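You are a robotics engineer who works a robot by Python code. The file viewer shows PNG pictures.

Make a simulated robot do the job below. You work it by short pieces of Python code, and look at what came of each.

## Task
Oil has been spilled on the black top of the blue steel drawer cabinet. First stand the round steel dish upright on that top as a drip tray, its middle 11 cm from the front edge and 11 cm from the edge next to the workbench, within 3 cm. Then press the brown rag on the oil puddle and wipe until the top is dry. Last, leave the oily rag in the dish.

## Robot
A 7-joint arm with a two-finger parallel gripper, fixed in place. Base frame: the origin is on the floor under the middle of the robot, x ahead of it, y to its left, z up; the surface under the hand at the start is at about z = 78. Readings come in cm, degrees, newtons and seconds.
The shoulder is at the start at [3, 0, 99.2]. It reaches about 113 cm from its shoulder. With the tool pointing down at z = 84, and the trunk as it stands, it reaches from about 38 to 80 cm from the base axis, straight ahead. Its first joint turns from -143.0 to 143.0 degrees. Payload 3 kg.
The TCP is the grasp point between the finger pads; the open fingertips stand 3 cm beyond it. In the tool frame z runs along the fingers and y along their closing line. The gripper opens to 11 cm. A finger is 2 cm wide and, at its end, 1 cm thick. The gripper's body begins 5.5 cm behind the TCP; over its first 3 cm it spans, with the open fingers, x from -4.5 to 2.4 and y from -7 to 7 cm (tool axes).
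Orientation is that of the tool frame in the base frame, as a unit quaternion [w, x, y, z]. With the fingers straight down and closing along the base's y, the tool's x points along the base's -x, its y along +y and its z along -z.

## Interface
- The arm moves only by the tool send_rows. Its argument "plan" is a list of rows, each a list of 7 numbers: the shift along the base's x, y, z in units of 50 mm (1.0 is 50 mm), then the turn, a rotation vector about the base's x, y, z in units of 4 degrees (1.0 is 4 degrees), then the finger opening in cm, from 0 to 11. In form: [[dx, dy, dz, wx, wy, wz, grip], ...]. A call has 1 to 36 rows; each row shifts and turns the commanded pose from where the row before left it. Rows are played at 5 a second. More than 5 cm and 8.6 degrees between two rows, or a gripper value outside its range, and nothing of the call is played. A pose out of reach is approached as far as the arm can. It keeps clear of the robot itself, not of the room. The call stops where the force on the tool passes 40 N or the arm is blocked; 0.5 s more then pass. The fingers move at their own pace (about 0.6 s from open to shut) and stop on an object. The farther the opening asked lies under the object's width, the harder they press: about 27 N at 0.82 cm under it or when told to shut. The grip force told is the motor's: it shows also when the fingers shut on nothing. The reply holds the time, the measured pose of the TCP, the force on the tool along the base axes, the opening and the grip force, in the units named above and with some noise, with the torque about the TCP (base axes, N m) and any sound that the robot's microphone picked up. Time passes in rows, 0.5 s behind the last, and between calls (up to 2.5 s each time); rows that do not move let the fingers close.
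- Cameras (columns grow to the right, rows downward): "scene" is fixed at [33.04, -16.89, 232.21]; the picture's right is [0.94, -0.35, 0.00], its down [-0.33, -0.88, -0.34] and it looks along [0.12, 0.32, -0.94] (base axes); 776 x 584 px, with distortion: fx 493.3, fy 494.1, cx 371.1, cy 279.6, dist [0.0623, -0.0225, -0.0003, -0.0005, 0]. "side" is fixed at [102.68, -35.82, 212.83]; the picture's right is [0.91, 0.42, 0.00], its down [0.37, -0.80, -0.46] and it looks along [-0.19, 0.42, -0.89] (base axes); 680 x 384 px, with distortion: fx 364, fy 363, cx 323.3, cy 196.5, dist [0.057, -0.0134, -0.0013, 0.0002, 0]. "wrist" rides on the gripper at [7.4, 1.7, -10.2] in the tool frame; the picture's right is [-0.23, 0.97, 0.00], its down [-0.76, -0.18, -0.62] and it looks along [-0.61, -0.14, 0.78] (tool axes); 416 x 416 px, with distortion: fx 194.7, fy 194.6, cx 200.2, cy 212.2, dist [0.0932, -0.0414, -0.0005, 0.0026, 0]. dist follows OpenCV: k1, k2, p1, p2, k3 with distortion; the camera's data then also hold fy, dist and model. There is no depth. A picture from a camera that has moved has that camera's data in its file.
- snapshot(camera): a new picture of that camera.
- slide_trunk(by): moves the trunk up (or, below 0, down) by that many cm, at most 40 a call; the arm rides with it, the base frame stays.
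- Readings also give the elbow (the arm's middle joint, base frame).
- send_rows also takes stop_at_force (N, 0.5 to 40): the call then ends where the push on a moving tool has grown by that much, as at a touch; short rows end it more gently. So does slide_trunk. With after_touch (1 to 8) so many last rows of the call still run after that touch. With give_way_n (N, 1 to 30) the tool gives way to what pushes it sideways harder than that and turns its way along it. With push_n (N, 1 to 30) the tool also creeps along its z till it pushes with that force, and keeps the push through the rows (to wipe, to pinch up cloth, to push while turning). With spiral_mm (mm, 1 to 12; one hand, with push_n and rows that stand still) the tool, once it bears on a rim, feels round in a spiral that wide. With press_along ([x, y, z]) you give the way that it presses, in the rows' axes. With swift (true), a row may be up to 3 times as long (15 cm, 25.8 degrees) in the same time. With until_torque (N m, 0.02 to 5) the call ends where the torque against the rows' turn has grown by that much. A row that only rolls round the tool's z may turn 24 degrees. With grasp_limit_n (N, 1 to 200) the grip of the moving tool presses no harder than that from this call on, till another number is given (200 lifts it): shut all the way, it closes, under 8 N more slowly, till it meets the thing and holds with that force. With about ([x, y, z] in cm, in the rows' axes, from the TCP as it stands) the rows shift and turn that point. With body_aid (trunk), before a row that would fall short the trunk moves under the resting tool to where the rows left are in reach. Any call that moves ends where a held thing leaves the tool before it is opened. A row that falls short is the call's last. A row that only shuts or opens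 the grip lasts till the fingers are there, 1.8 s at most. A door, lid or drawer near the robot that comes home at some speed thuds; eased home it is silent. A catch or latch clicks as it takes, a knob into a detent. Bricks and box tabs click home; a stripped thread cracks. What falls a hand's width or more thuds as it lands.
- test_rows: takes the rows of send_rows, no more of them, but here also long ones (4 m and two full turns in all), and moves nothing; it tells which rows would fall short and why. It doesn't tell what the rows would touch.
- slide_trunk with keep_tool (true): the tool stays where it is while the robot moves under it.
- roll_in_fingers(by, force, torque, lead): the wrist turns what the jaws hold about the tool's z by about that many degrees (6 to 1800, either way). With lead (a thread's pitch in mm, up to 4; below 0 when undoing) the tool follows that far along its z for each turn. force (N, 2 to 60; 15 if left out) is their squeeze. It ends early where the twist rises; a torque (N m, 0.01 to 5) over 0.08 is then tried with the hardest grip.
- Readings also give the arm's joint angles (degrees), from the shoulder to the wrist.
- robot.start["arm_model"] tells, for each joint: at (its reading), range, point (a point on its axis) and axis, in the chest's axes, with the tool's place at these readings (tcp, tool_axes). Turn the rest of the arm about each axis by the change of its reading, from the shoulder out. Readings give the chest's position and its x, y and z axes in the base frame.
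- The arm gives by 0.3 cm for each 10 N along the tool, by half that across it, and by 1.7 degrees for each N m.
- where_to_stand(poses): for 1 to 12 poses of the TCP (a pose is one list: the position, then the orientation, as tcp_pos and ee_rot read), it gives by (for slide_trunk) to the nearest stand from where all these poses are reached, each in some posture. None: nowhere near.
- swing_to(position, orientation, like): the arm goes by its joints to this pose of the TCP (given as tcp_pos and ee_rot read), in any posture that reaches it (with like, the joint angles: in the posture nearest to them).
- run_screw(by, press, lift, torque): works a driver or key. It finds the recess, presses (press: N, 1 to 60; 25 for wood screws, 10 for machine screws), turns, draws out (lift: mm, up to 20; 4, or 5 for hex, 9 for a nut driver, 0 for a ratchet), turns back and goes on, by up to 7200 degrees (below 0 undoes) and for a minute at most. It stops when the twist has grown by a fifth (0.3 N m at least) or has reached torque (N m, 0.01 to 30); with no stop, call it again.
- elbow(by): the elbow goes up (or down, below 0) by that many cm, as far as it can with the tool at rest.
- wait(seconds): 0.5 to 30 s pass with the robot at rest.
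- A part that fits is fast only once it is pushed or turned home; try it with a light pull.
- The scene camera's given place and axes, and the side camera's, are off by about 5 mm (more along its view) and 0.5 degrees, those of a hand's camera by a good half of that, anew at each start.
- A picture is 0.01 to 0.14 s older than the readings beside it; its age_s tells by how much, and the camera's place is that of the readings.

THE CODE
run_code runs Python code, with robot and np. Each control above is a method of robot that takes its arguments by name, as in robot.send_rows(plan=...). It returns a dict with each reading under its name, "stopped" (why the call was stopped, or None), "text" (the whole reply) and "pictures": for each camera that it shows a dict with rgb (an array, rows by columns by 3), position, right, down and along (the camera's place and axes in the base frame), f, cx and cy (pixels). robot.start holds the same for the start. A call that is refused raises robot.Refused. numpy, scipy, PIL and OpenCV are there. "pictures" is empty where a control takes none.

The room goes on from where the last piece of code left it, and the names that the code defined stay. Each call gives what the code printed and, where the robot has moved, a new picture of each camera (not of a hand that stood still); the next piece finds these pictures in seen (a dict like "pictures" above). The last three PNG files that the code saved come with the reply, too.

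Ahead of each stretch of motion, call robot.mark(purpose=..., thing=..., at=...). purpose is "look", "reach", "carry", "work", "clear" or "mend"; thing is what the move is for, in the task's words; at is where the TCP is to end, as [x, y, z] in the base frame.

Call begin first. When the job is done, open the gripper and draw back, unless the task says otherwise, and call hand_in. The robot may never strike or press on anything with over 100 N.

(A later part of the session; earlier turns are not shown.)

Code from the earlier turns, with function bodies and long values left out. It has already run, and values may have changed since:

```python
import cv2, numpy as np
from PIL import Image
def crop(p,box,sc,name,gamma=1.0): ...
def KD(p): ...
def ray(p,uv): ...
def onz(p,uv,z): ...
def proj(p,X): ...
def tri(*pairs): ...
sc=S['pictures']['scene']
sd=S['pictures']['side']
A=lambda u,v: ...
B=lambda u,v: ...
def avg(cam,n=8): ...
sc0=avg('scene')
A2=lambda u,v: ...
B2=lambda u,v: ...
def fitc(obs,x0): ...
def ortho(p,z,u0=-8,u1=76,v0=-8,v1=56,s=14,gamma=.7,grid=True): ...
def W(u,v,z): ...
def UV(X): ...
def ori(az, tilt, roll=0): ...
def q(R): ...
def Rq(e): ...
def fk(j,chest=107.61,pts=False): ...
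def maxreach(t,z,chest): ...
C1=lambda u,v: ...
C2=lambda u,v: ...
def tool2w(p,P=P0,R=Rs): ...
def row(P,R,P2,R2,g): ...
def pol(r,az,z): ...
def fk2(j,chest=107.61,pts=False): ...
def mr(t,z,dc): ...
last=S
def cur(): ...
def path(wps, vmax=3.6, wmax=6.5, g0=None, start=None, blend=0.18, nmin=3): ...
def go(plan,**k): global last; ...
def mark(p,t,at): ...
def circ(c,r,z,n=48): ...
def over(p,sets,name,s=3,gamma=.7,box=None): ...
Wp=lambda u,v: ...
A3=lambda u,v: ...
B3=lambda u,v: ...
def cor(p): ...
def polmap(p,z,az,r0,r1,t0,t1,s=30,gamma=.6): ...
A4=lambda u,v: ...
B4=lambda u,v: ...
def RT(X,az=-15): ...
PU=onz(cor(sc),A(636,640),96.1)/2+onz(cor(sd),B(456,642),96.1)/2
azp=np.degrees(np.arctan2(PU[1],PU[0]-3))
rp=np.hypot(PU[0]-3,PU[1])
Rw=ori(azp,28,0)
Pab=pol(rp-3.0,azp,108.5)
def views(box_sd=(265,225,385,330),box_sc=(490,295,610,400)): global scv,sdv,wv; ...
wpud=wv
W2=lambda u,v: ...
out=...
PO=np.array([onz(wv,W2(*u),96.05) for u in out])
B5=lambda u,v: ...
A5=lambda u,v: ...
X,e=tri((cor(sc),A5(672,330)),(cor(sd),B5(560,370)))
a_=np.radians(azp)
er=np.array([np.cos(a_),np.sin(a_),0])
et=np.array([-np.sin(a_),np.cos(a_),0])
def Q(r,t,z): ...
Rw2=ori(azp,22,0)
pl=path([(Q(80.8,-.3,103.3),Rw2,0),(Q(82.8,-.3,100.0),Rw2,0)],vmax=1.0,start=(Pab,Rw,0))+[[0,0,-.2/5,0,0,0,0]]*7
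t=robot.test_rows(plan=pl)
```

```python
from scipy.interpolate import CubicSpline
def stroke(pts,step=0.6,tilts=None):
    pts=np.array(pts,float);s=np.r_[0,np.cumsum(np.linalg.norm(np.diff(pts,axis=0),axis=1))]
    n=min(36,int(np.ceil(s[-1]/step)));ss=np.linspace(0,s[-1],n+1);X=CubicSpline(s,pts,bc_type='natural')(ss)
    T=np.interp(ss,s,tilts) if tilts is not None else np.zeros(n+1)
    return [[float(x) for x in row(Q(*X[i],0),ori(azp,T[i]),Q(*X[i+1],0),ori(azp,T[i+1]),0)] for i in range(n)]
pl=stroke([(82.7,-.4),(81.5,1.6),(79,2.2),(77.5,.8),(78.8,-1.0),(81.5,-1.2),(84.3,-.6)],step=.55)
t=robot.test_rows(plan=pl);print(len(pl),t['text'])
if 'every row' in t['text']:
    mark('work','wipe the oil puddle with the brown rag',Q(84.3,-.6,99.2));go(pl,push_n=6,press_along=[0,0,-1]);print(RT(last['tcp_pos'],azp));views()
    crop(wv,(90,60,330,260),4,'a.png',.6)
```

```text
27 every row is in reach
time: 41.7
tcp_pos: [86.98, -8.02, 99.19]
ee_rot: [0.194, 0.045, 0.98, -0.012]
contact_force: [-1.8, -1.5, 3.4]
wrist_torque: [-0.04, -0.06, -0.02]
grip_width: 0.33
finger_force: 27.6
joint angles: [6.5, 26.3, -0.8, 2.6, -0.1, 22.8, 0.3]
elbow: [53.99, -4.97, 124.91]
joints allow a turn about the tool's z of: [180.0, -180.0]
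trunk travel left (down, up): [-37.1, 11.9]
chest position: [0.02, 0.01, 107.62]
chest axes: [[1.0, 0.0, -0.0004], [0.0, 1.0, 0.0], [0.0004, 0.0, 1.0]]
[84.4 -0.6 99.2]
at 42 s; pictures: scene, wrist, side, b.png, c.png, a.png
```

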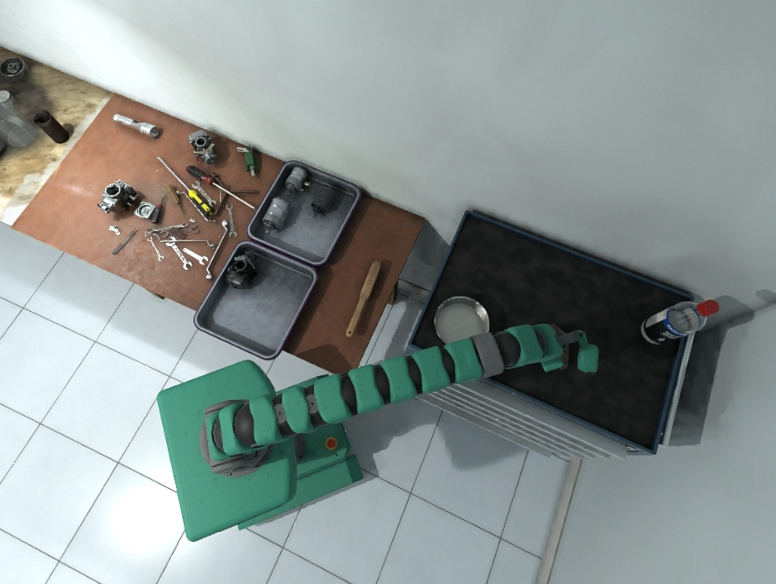

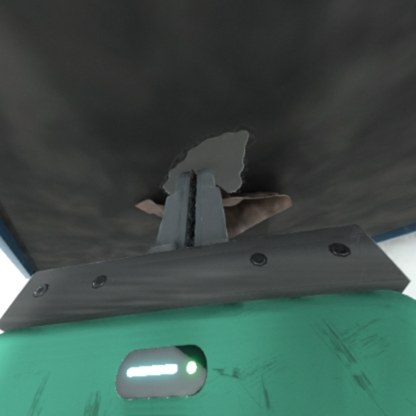

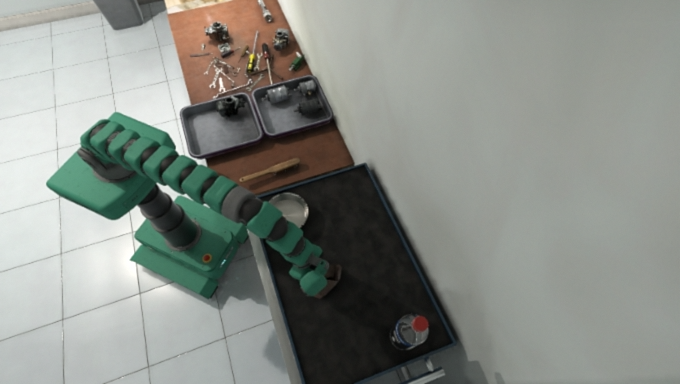

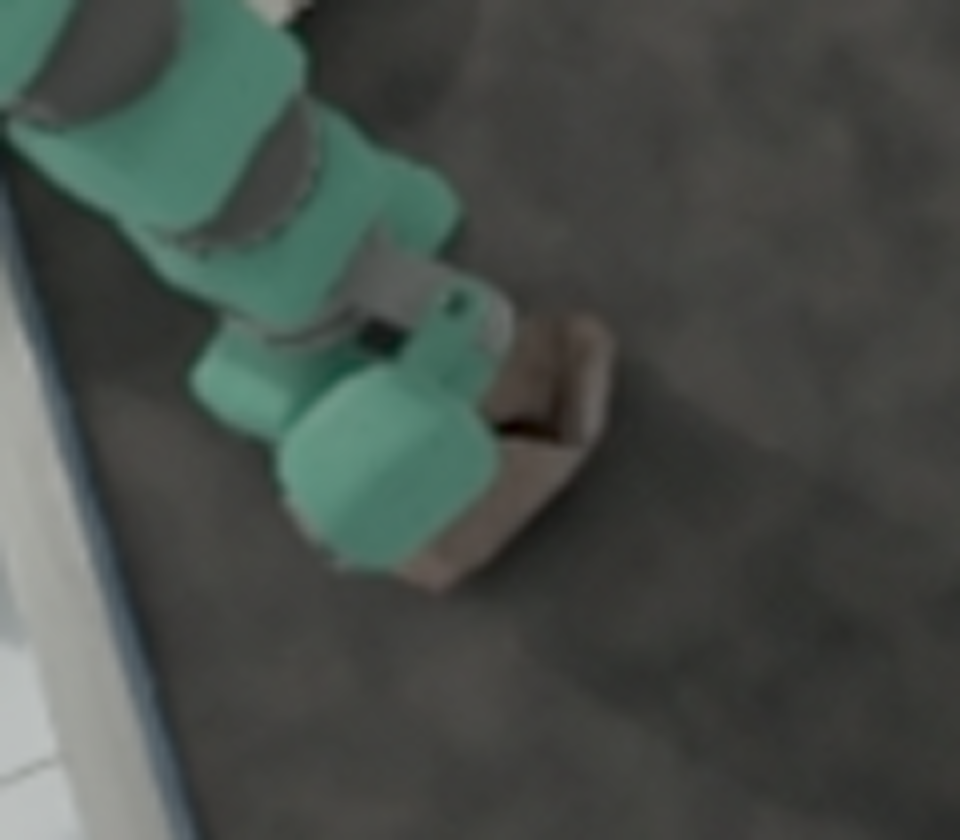

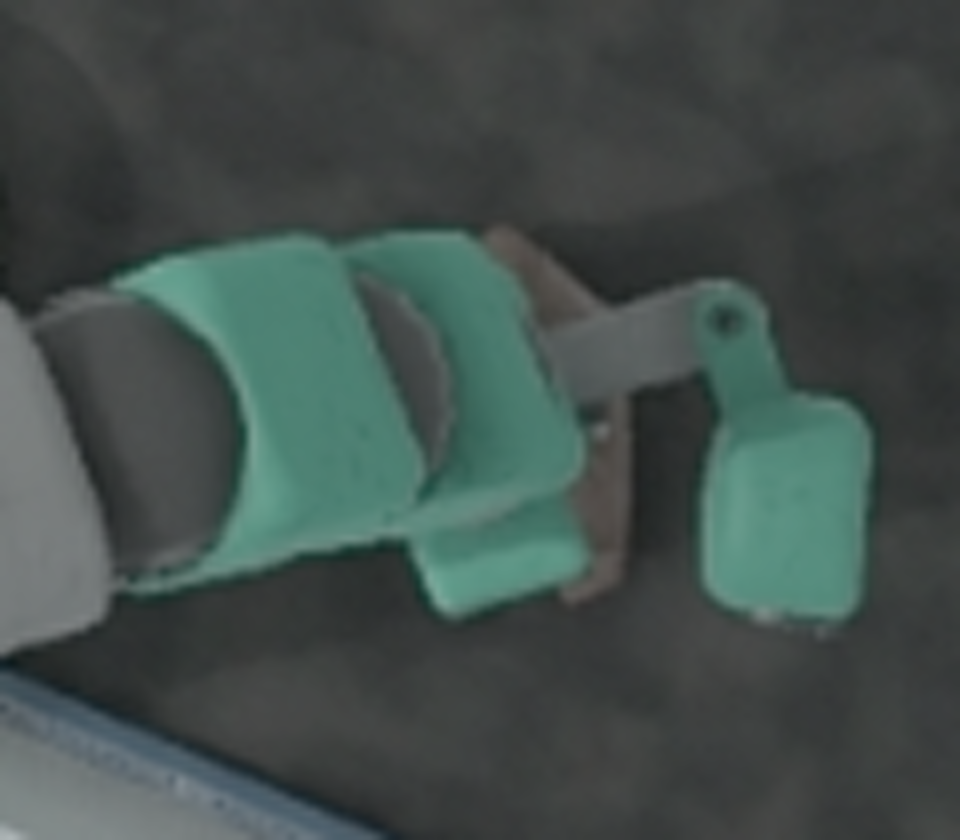

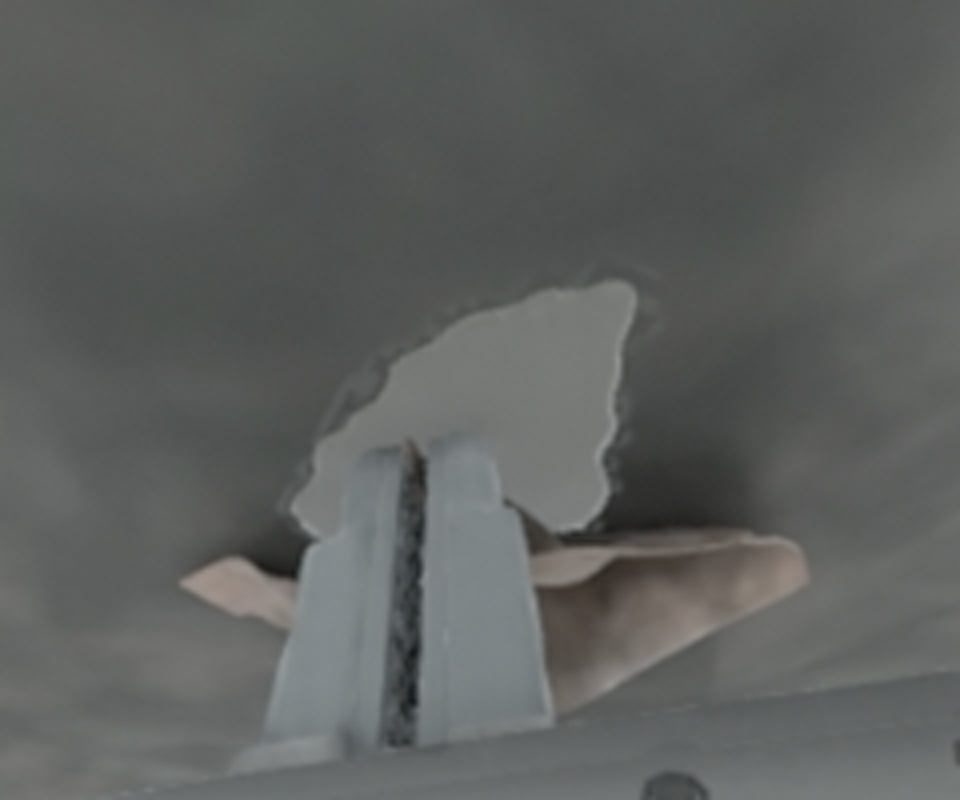

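```python
wa=wv
Image.fromarray(np.hstack([polmap(p,96.05,azp,76,96,-10,10) for p in (wpud,wv)])).save('a.png')
Image.fromarray(np.hstack([polmap(cor(p),97.3,azp,76,96,-10,10) for p in (sdv,scv)])).save('b.png')
```

```text
at 42 s; pictures: a.png, b.png
```

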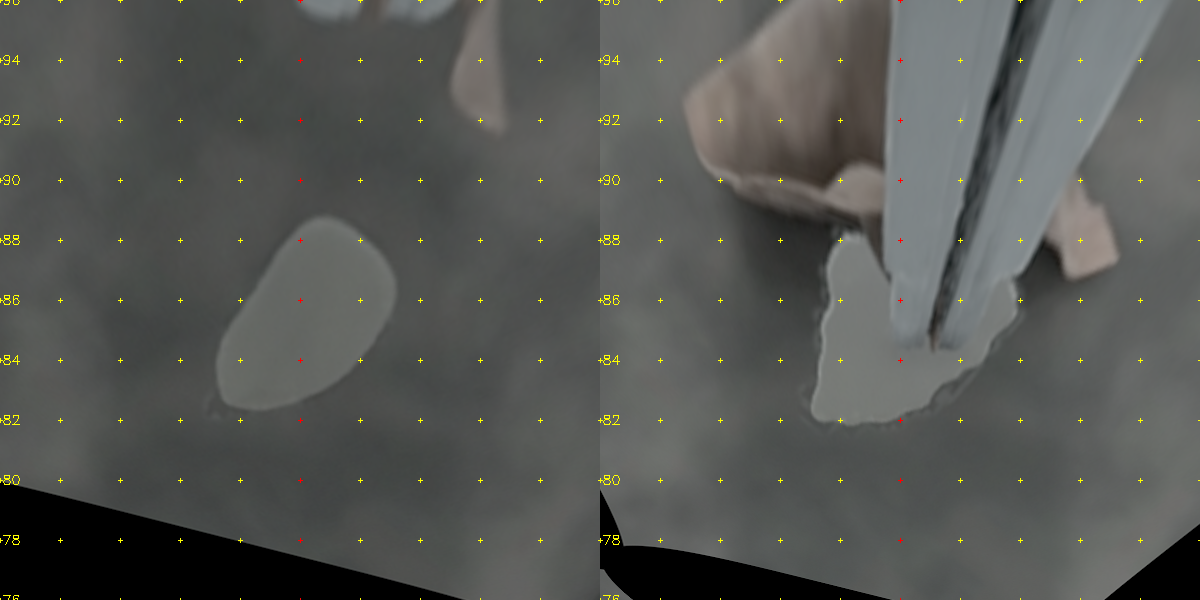

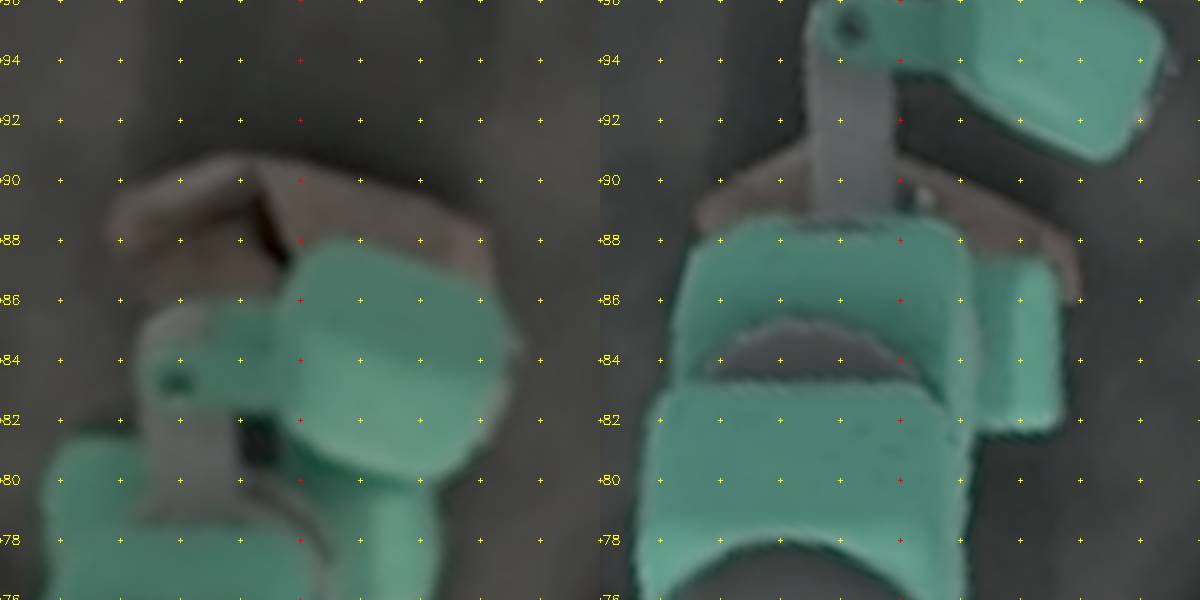

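```python
P,R,g=cur()
mark('mend','brown rag',Q(81.5,-.6,105))
pl=path([(Q(82.3,-.6,99.6),Rw2,0)],vmax=1.2,start=(P-[0,0,.1],Rw2,0))+[[0,0,0,0,0,0,5.0]]+path([(Q(81.2,-.6,102),Rw2,5),(Q(81.5,-.6,105),Rw2,5)],vmax=2,start=(Q(82.3,-.6,99.6),Rw2,5))
go(pl);print(RT(last['tcp_pos'],azp));views()
Image.fromarray(np.hstack([polmap(p,96.8,azp,76,96,-10,10,s=25) for p in (wv,cor(sdv),cor(scv))])).save('c.png')
```

```text
time: 44.7
tcp_pos: [84.09, -7.8, 104.74]
ee_rot: [0.192, 0.046, 0.98, -0.01]
contact_force: [0.1, 0.2, 0.6]
wrist_torque: [-0.01, 0.01, -0.02]
grip_width: 5.04
finger_force: 0.1
joint angles: [6.5, 22.5, -0.7, 6.1, 0.4, 21.9, 0.2]
elbow: [51.71, -4.75, 131.62]
joints allow a turn about the tool's z of: [180.0, -180.0]
trunk travel left (down, up): [-37.1, 11.9]
chest position: [0.06, 0.01, 107.62]
chest axes: [[1.0, 0.0, -0.0008], [0.0, 1.0, 0.0], [0.0008, 0.0, 1.0]]
[ 81.5  -0.6 104.7]
at 45 s; pictures: scene, wrist, side, a.png, b.png, c.png
```

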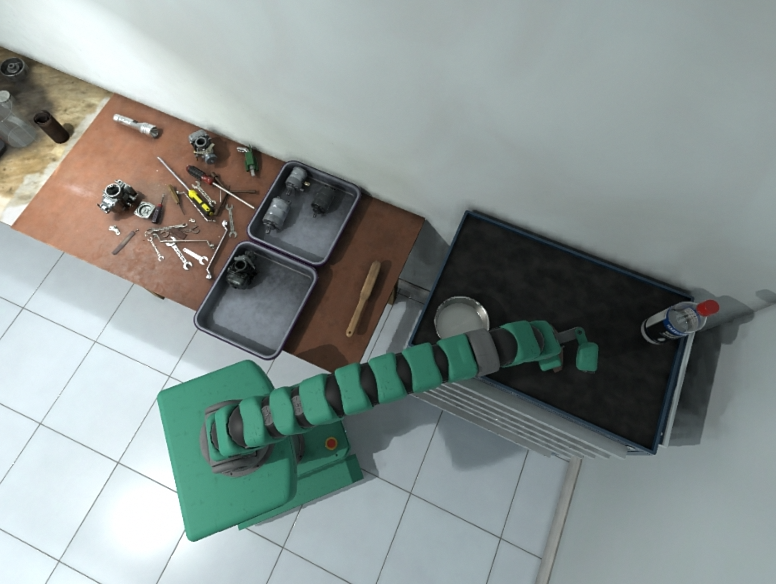

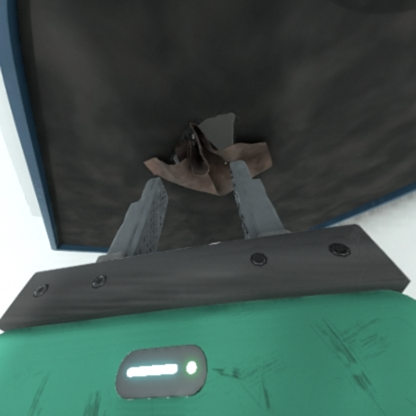

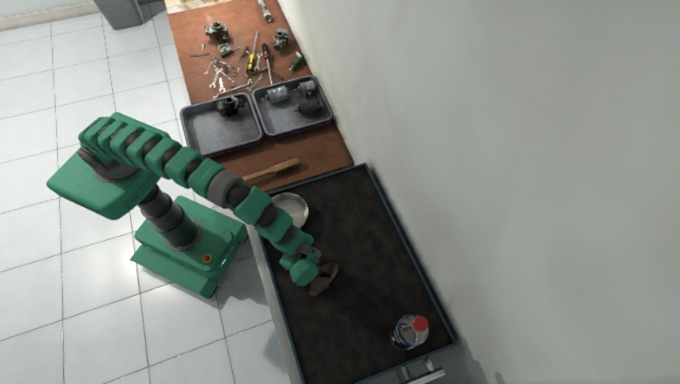

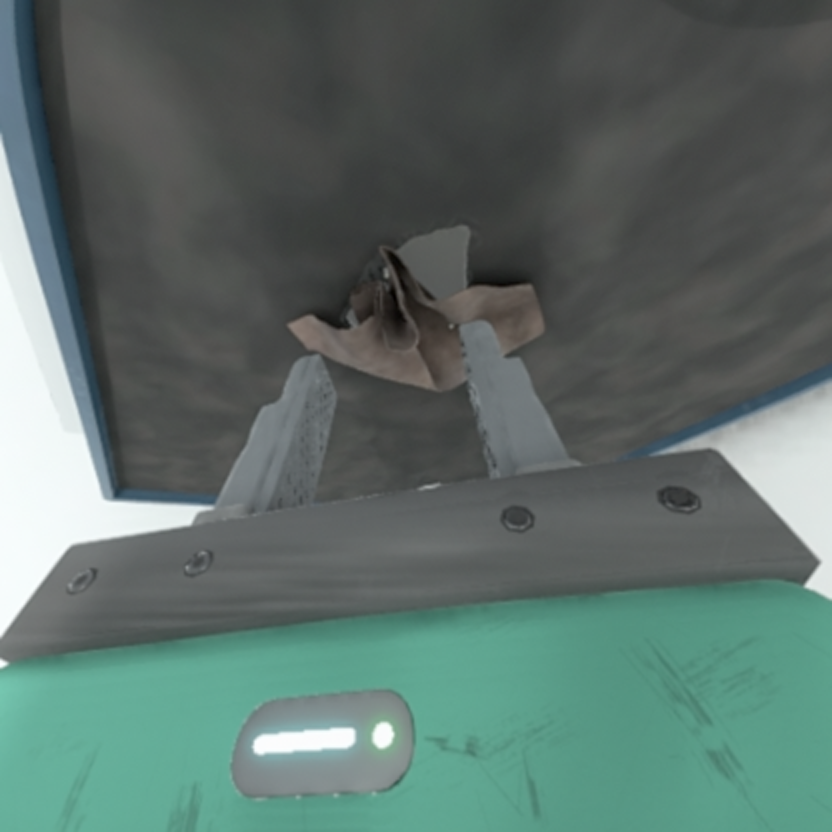

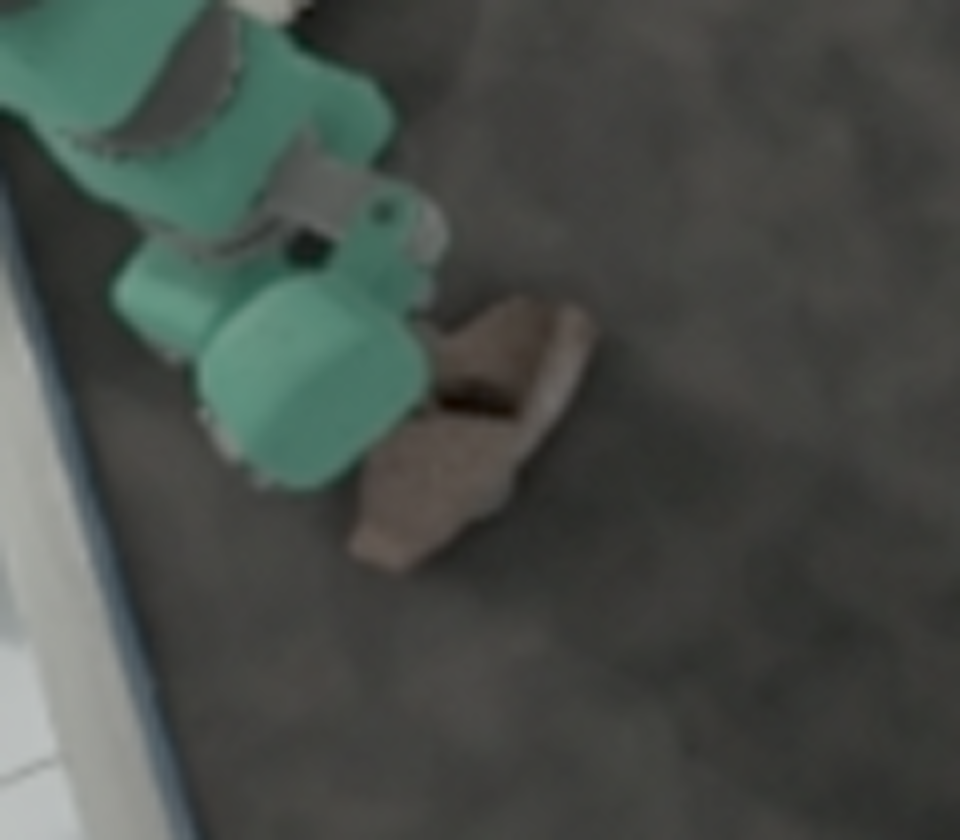

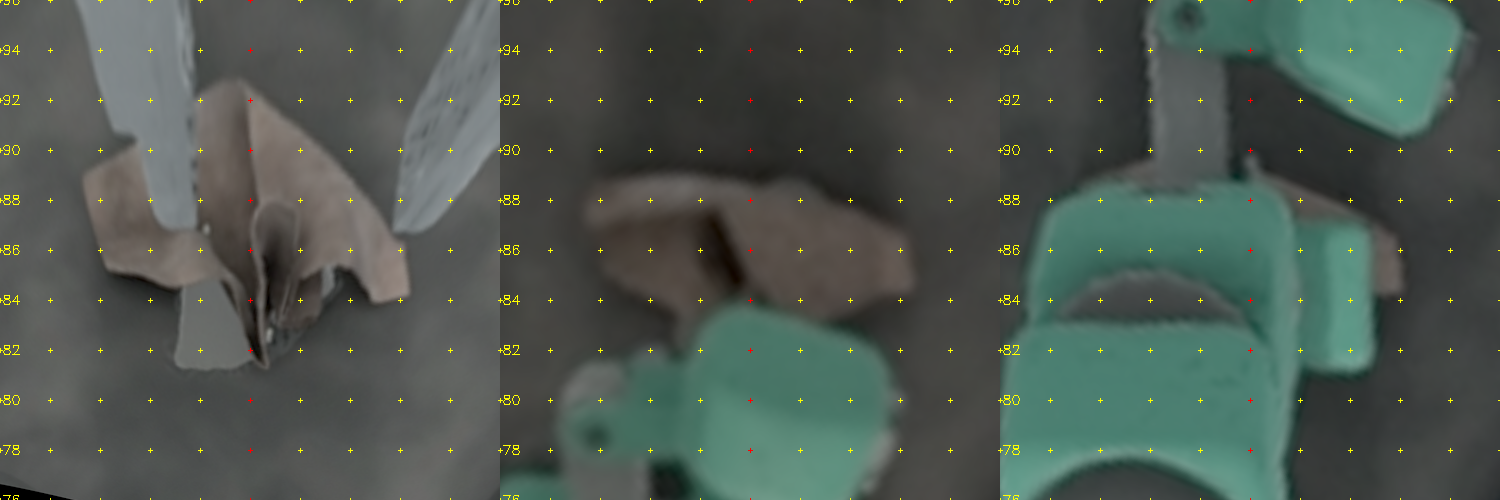

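```python
P,R,g=cur()
Rw3=ori(azp,24,0)
pl=path([(Q(85.0,0,103.3),Rw3,4.0),(Q(85.5,0,101.0),Rw3,4.0)],vmax=1.3,start=(P,Rw2,5))+[[0,0,-.25/5,0,0,0,4.0]]*8
t=robot.test_rows(plan=pl);print(len(pl),t['text'])
if 'every row' in t['text']:
    mark('work','brown rag on the oil puddle',Q(85.5,0,99.6));go(pl,stop_at_force=7);print(RT(last['tcp_pos'],azp));views()
    crop(wv,(80,70,320,270),4,'a.png',.6)
```

```text
15 every row is in reach
time: 49.0
tcp_pos: [88.15, -7.54, 99.37]
ee_rot: [0.21, 0.045, 0.977, -0.009]
contact_force: [0.3, 0.1, 5.0]
wrist_torque: [-0.08, -0.02, 0.01]
grip_width: 4.02
finger_force: 0.0
joint angles: [6.1, 26.9, -0.7, 1.6, 0.0, 22.8, 0.7]
elbow: [54.58, -4.42, 124.14]
joints allow a turn about the tool's z of: [170.0, -170.0]
trunk travel left (down, up): [-37.1, 11.9]
chest position: [0.03, 0.01, 107.62]
chest axes: [[1.0, 0.0, -0.0006], [0.0, 1.0, 0.0], [0.0006, 0.0, 1.0]]
[85.5  0.  99.4]
at 49 s; pictures: scene, wrist, side, b.png, c.png, a.png
```

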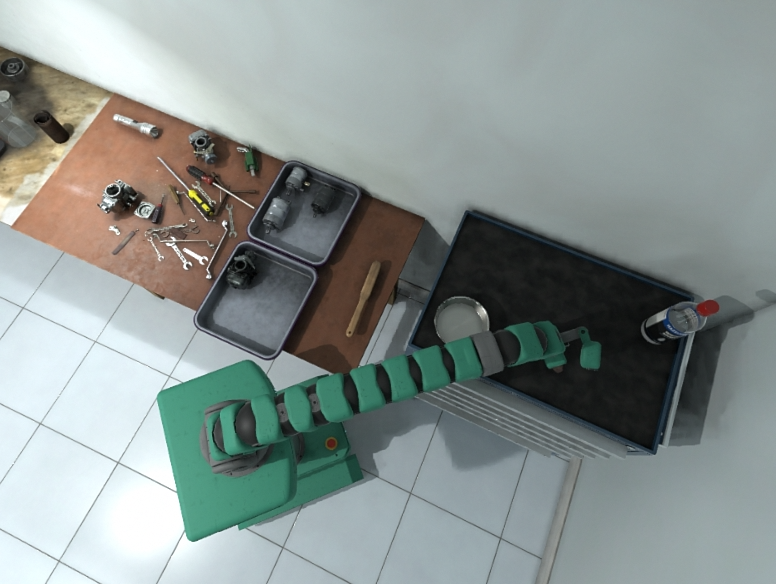

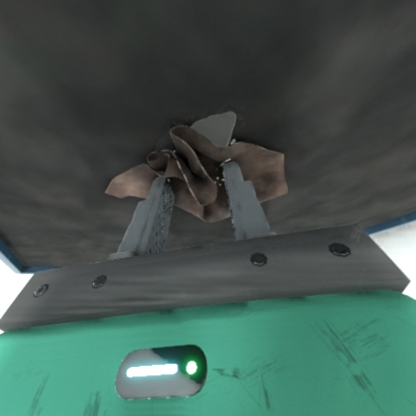

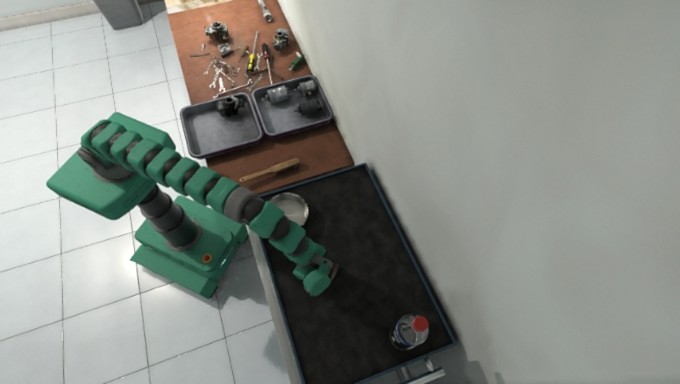

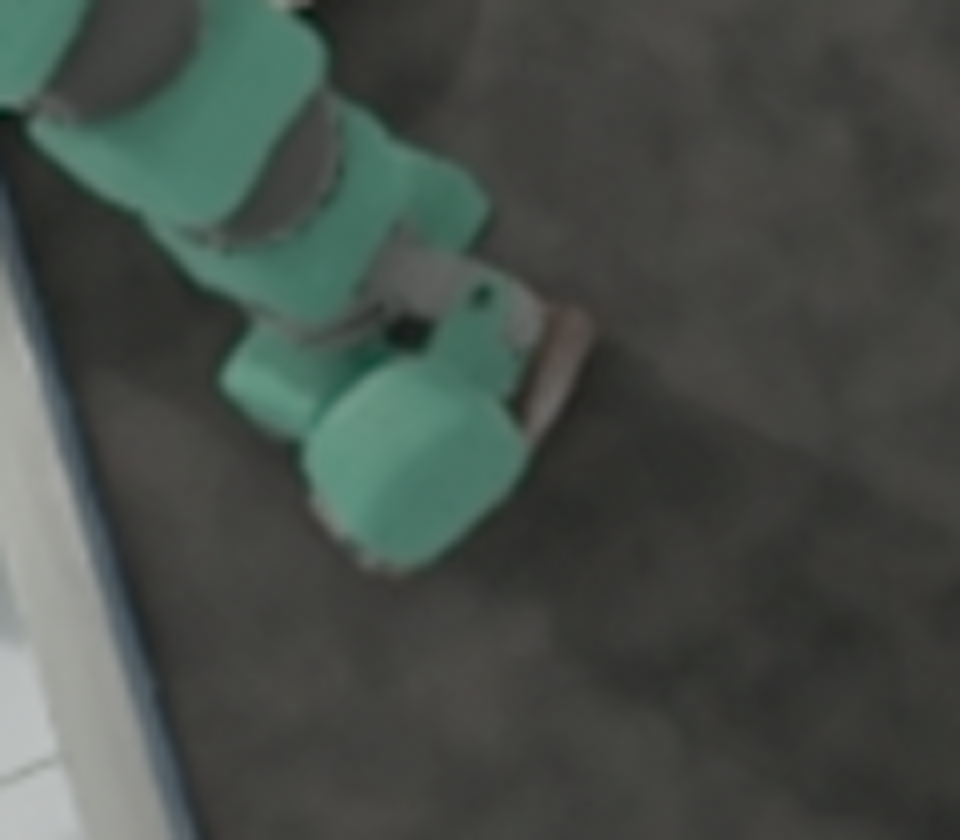

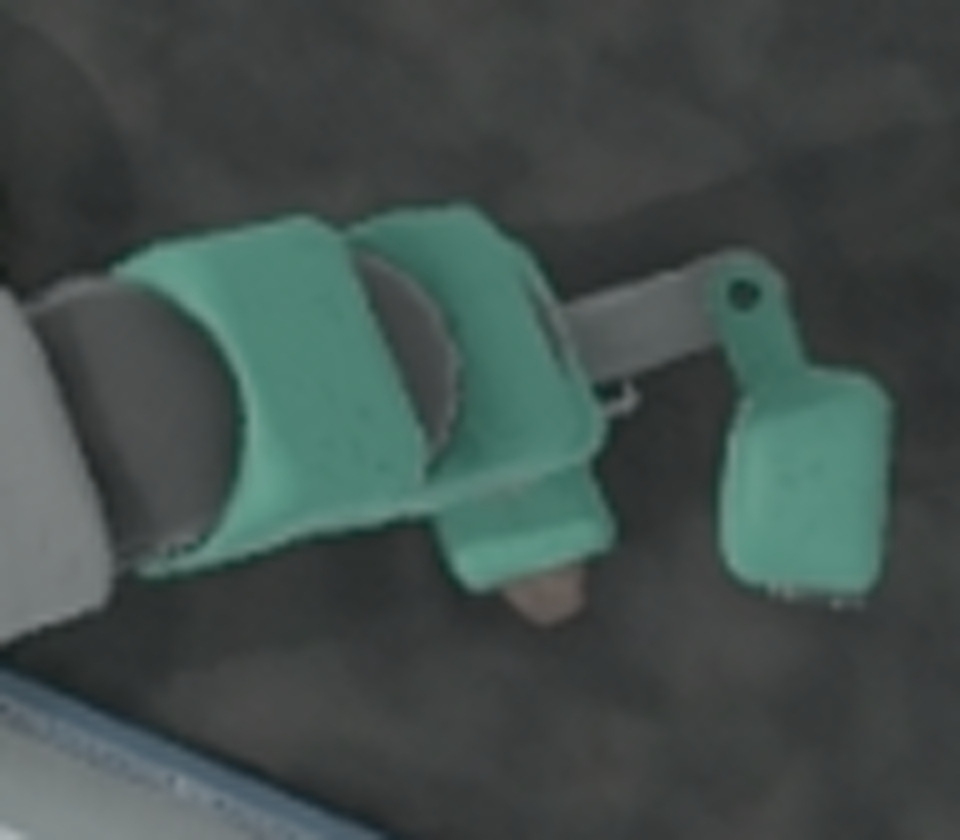

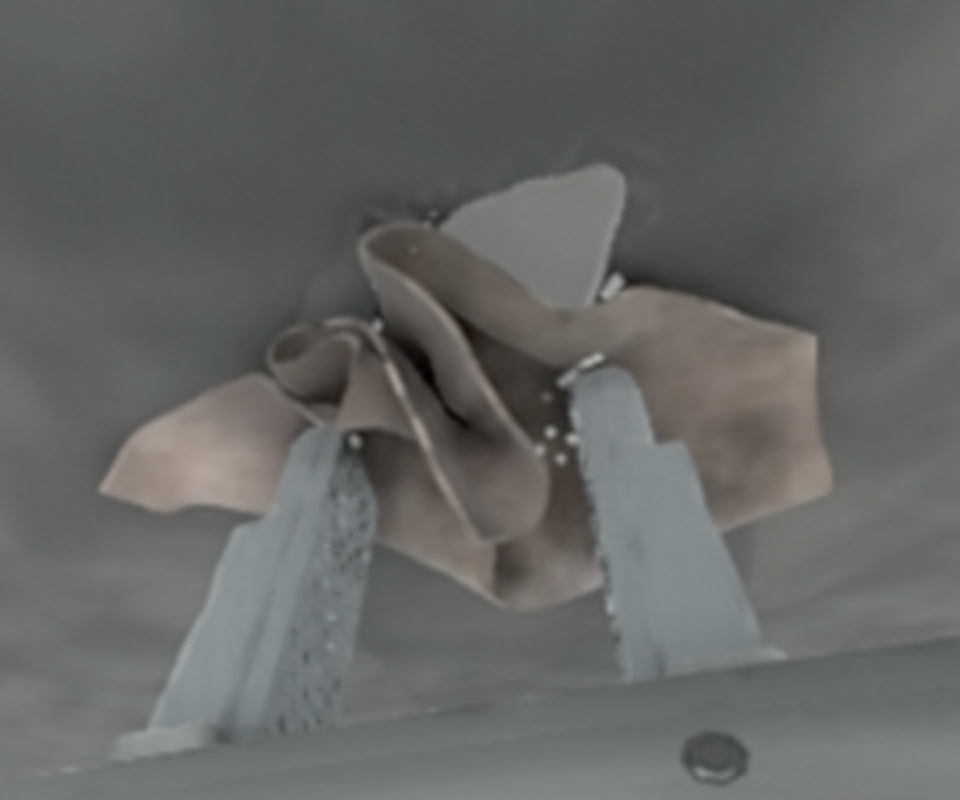

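```python
mark('work','wipe the oil puddle with the brown rag',Q(82.3,1.2,99.4))
pl=[[0,0,0,0,0,0,2.5],[0,0,0,0,0,0,0]]+stroke([(85.5,0),(84,.9),(82.3,1.2)],step=.4)
go(pl,push_n=7,press_along=[0,0,-1],grasp_limit_n=15);print(RT(last['tcp_pos'],azp));views()
crop(wv,(80,70,320,270),4,'a.png',.6)
```

```text
time: 53.6
tcp_pos: [85.2, -6.12, 99.47]
ee_rot: [0.214, 0.042, 0.976, -0.008]
contact_force: [2.3, -0.4, 8.0]
wrist_torque: [-0.09, -0.12, -0.01]
grip_width: 0.43
finger_force: 16.1
joint angles: [5.7, 23.3, -1.1, 7.7, 0.2, 18.2, 1.5]
elbow: [52.72, -3.89, 128.33]
joints allow a turn about the tool's z of: [180.0, -180.0]
trunk travel left (down, up): [-37.1, 11.9]
chest position: [0.02, 0.01, 107.62]
chest axes: [[1.0, 0.0, -0.0004], [0.0, 1.0, 0.0], [0.0004, 0.0, 1.0]]
[82.4  1.2 99.5]
at 54 s; pictures: scene, wrist, side, b.png, c.png, a.png
```

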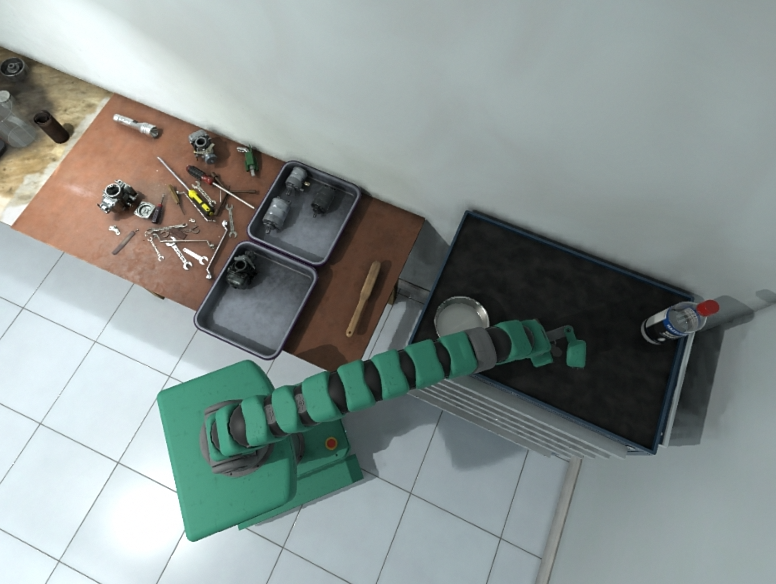

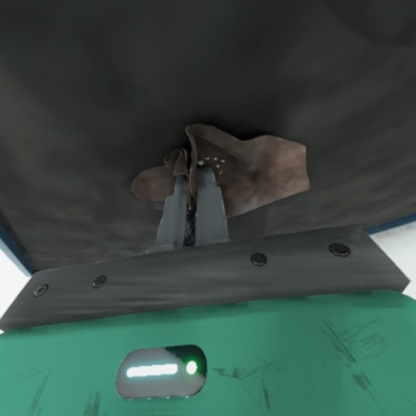

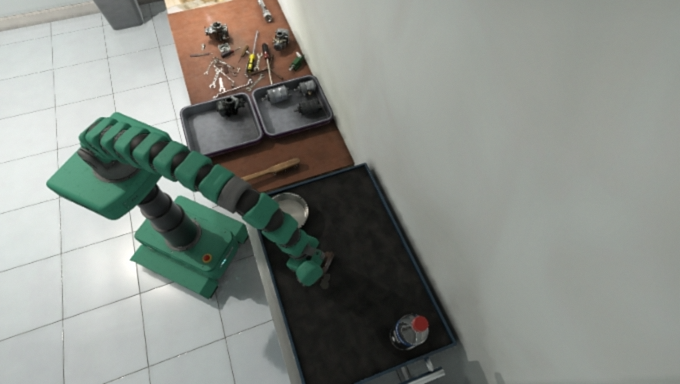

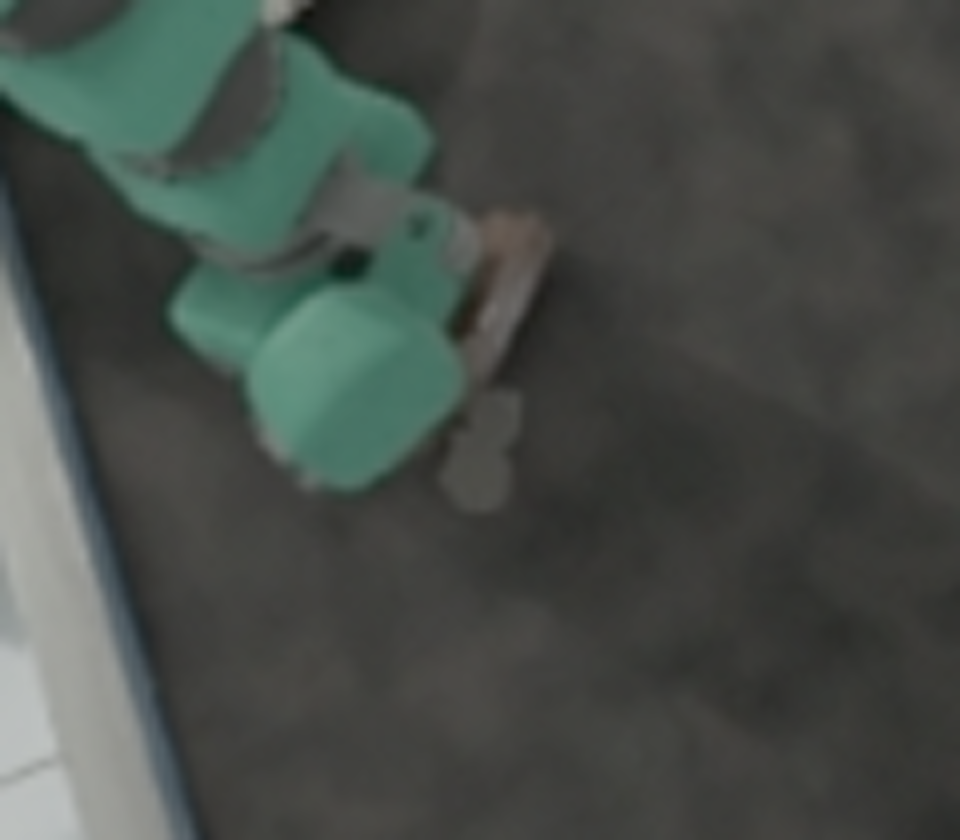

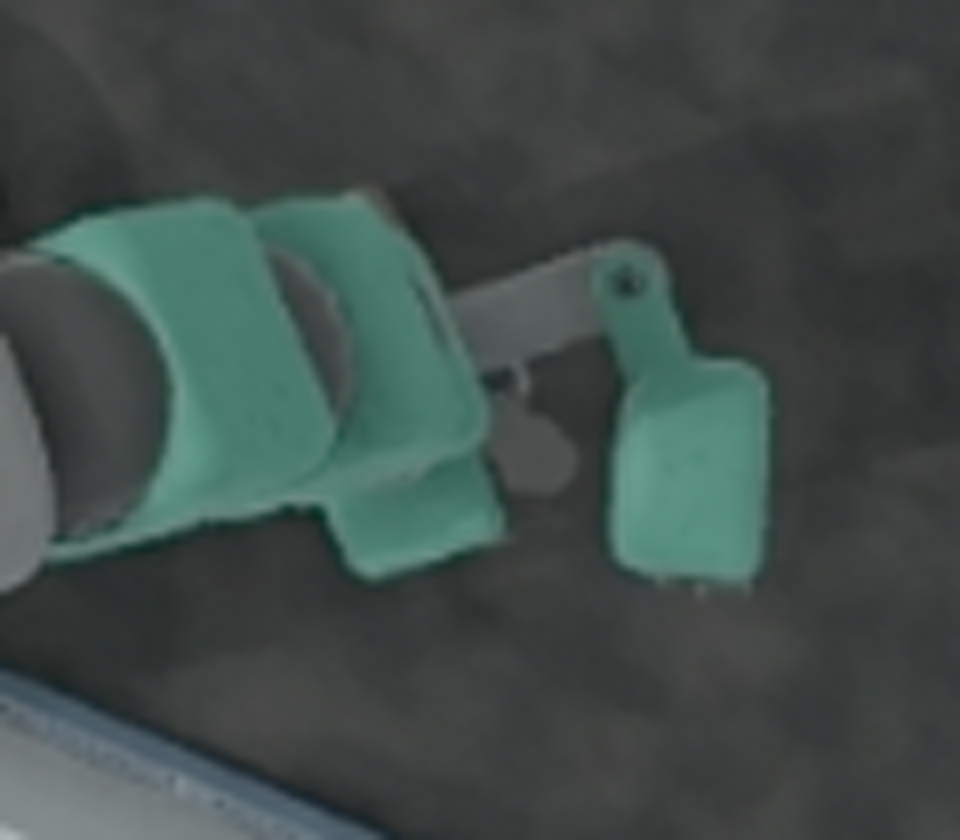

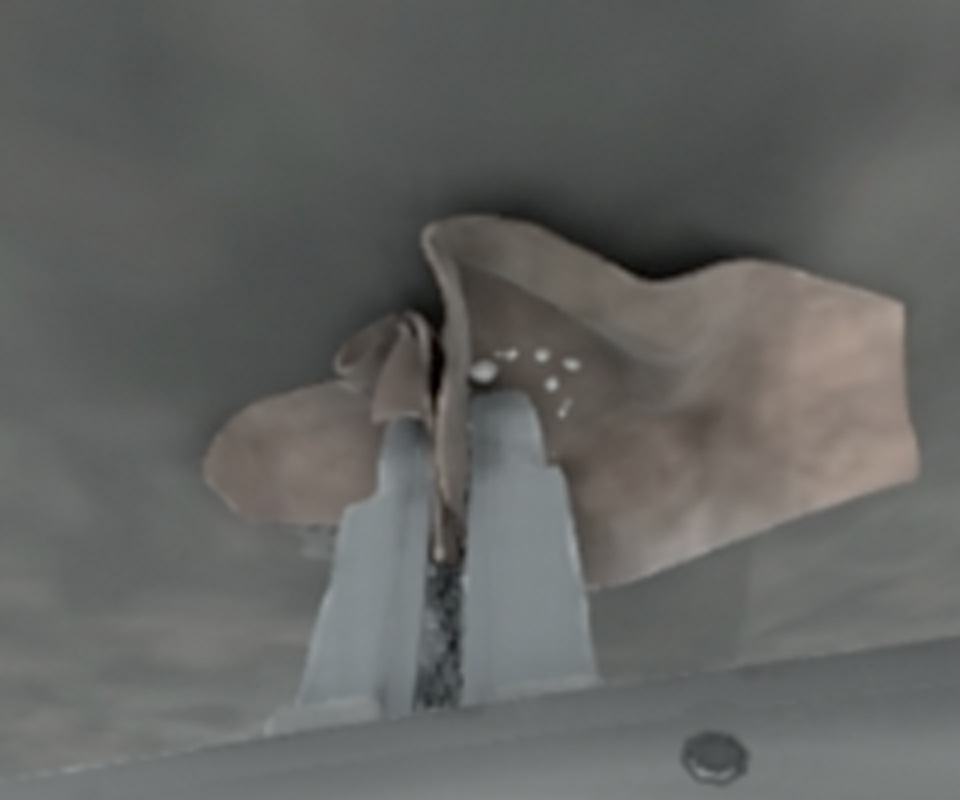

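```python
def maps(name='a.png',r0=76,r1=96):
    Image.fromarray(np.hstack([polmap(p,96.05,azp,r0,r1,-10,10,s=25) for p in (wv,cor(sdv),cor(scv))])).save(name)
maps()
print([(t,mr(t,99.4,0)+.4) for t in (24,26,28,30,32,34)])
```

```text
[(24, 86.2), (26, 87.10000000000001), (28, 87.9), (30, 88.60000000000001), (32, 89.4), (34, 90.10000000000001)]
at 54 s; pictures: a.png
```

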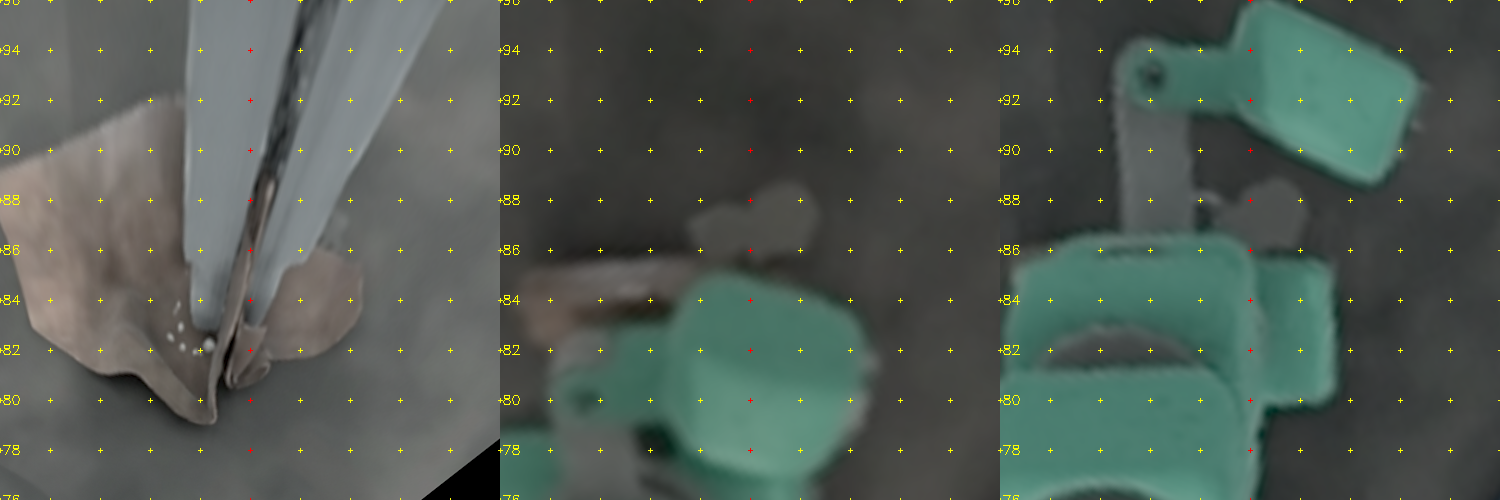

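```python
pl=stroke([(82.3,1.2),(82.2,-.8),(84.2,-2.8),(86.6,-3.0),(87.6,-1.4),(87.2,1.0)],step=.35,tilts=[24,25,27,29,30,30])
t=robot.test_rows(plan=pl);print(len(pl),t['text'])
if 'every row' in t['text']:
    mark('work','wipe the oil puddle with the brown rag',Q(87.2,1,99.3));go(pl,push_n=7,press_along=[0,0,-1]);print(RT(last['tcp_pos'],azp));views()
    crop(wv,(80,40,320,270),4,'a.png',.6);maps('c.png')
```

```text
34 every row is in reach
time: 60.8
tcp_pos: [89.97, -6.72, 99.34]
ee_rot: [0.263, 0.044, 0.964, -0.016]
contact_force: [-0.2, -1.0, 5.7]
wrist_torque: [-0.11, -0.04, -0.04]
grip_width: 0.43
finger_force: 16.1
joint angles: [4.9, 26.3, -0.5, 3.5, -1.0, 18.9, 1.8]
elbow: [54.51, -3.7, 124.36]
joints allow a turn about the tool's z of: [180.0, -180.0]
trunk travel left (down, up): [-37.1, 11.9]
chest position: [0.02, 0.01, 107.62]
chest axes: [[1.0, 0.0, -0.0004], [0.0, 1.0, 0.0], [0.0004, 0.0, 1.0]]
[87.2  1.  99.3]
at 61 s; pictures: scene, wrist, side, b.png, a.png, c.png
```

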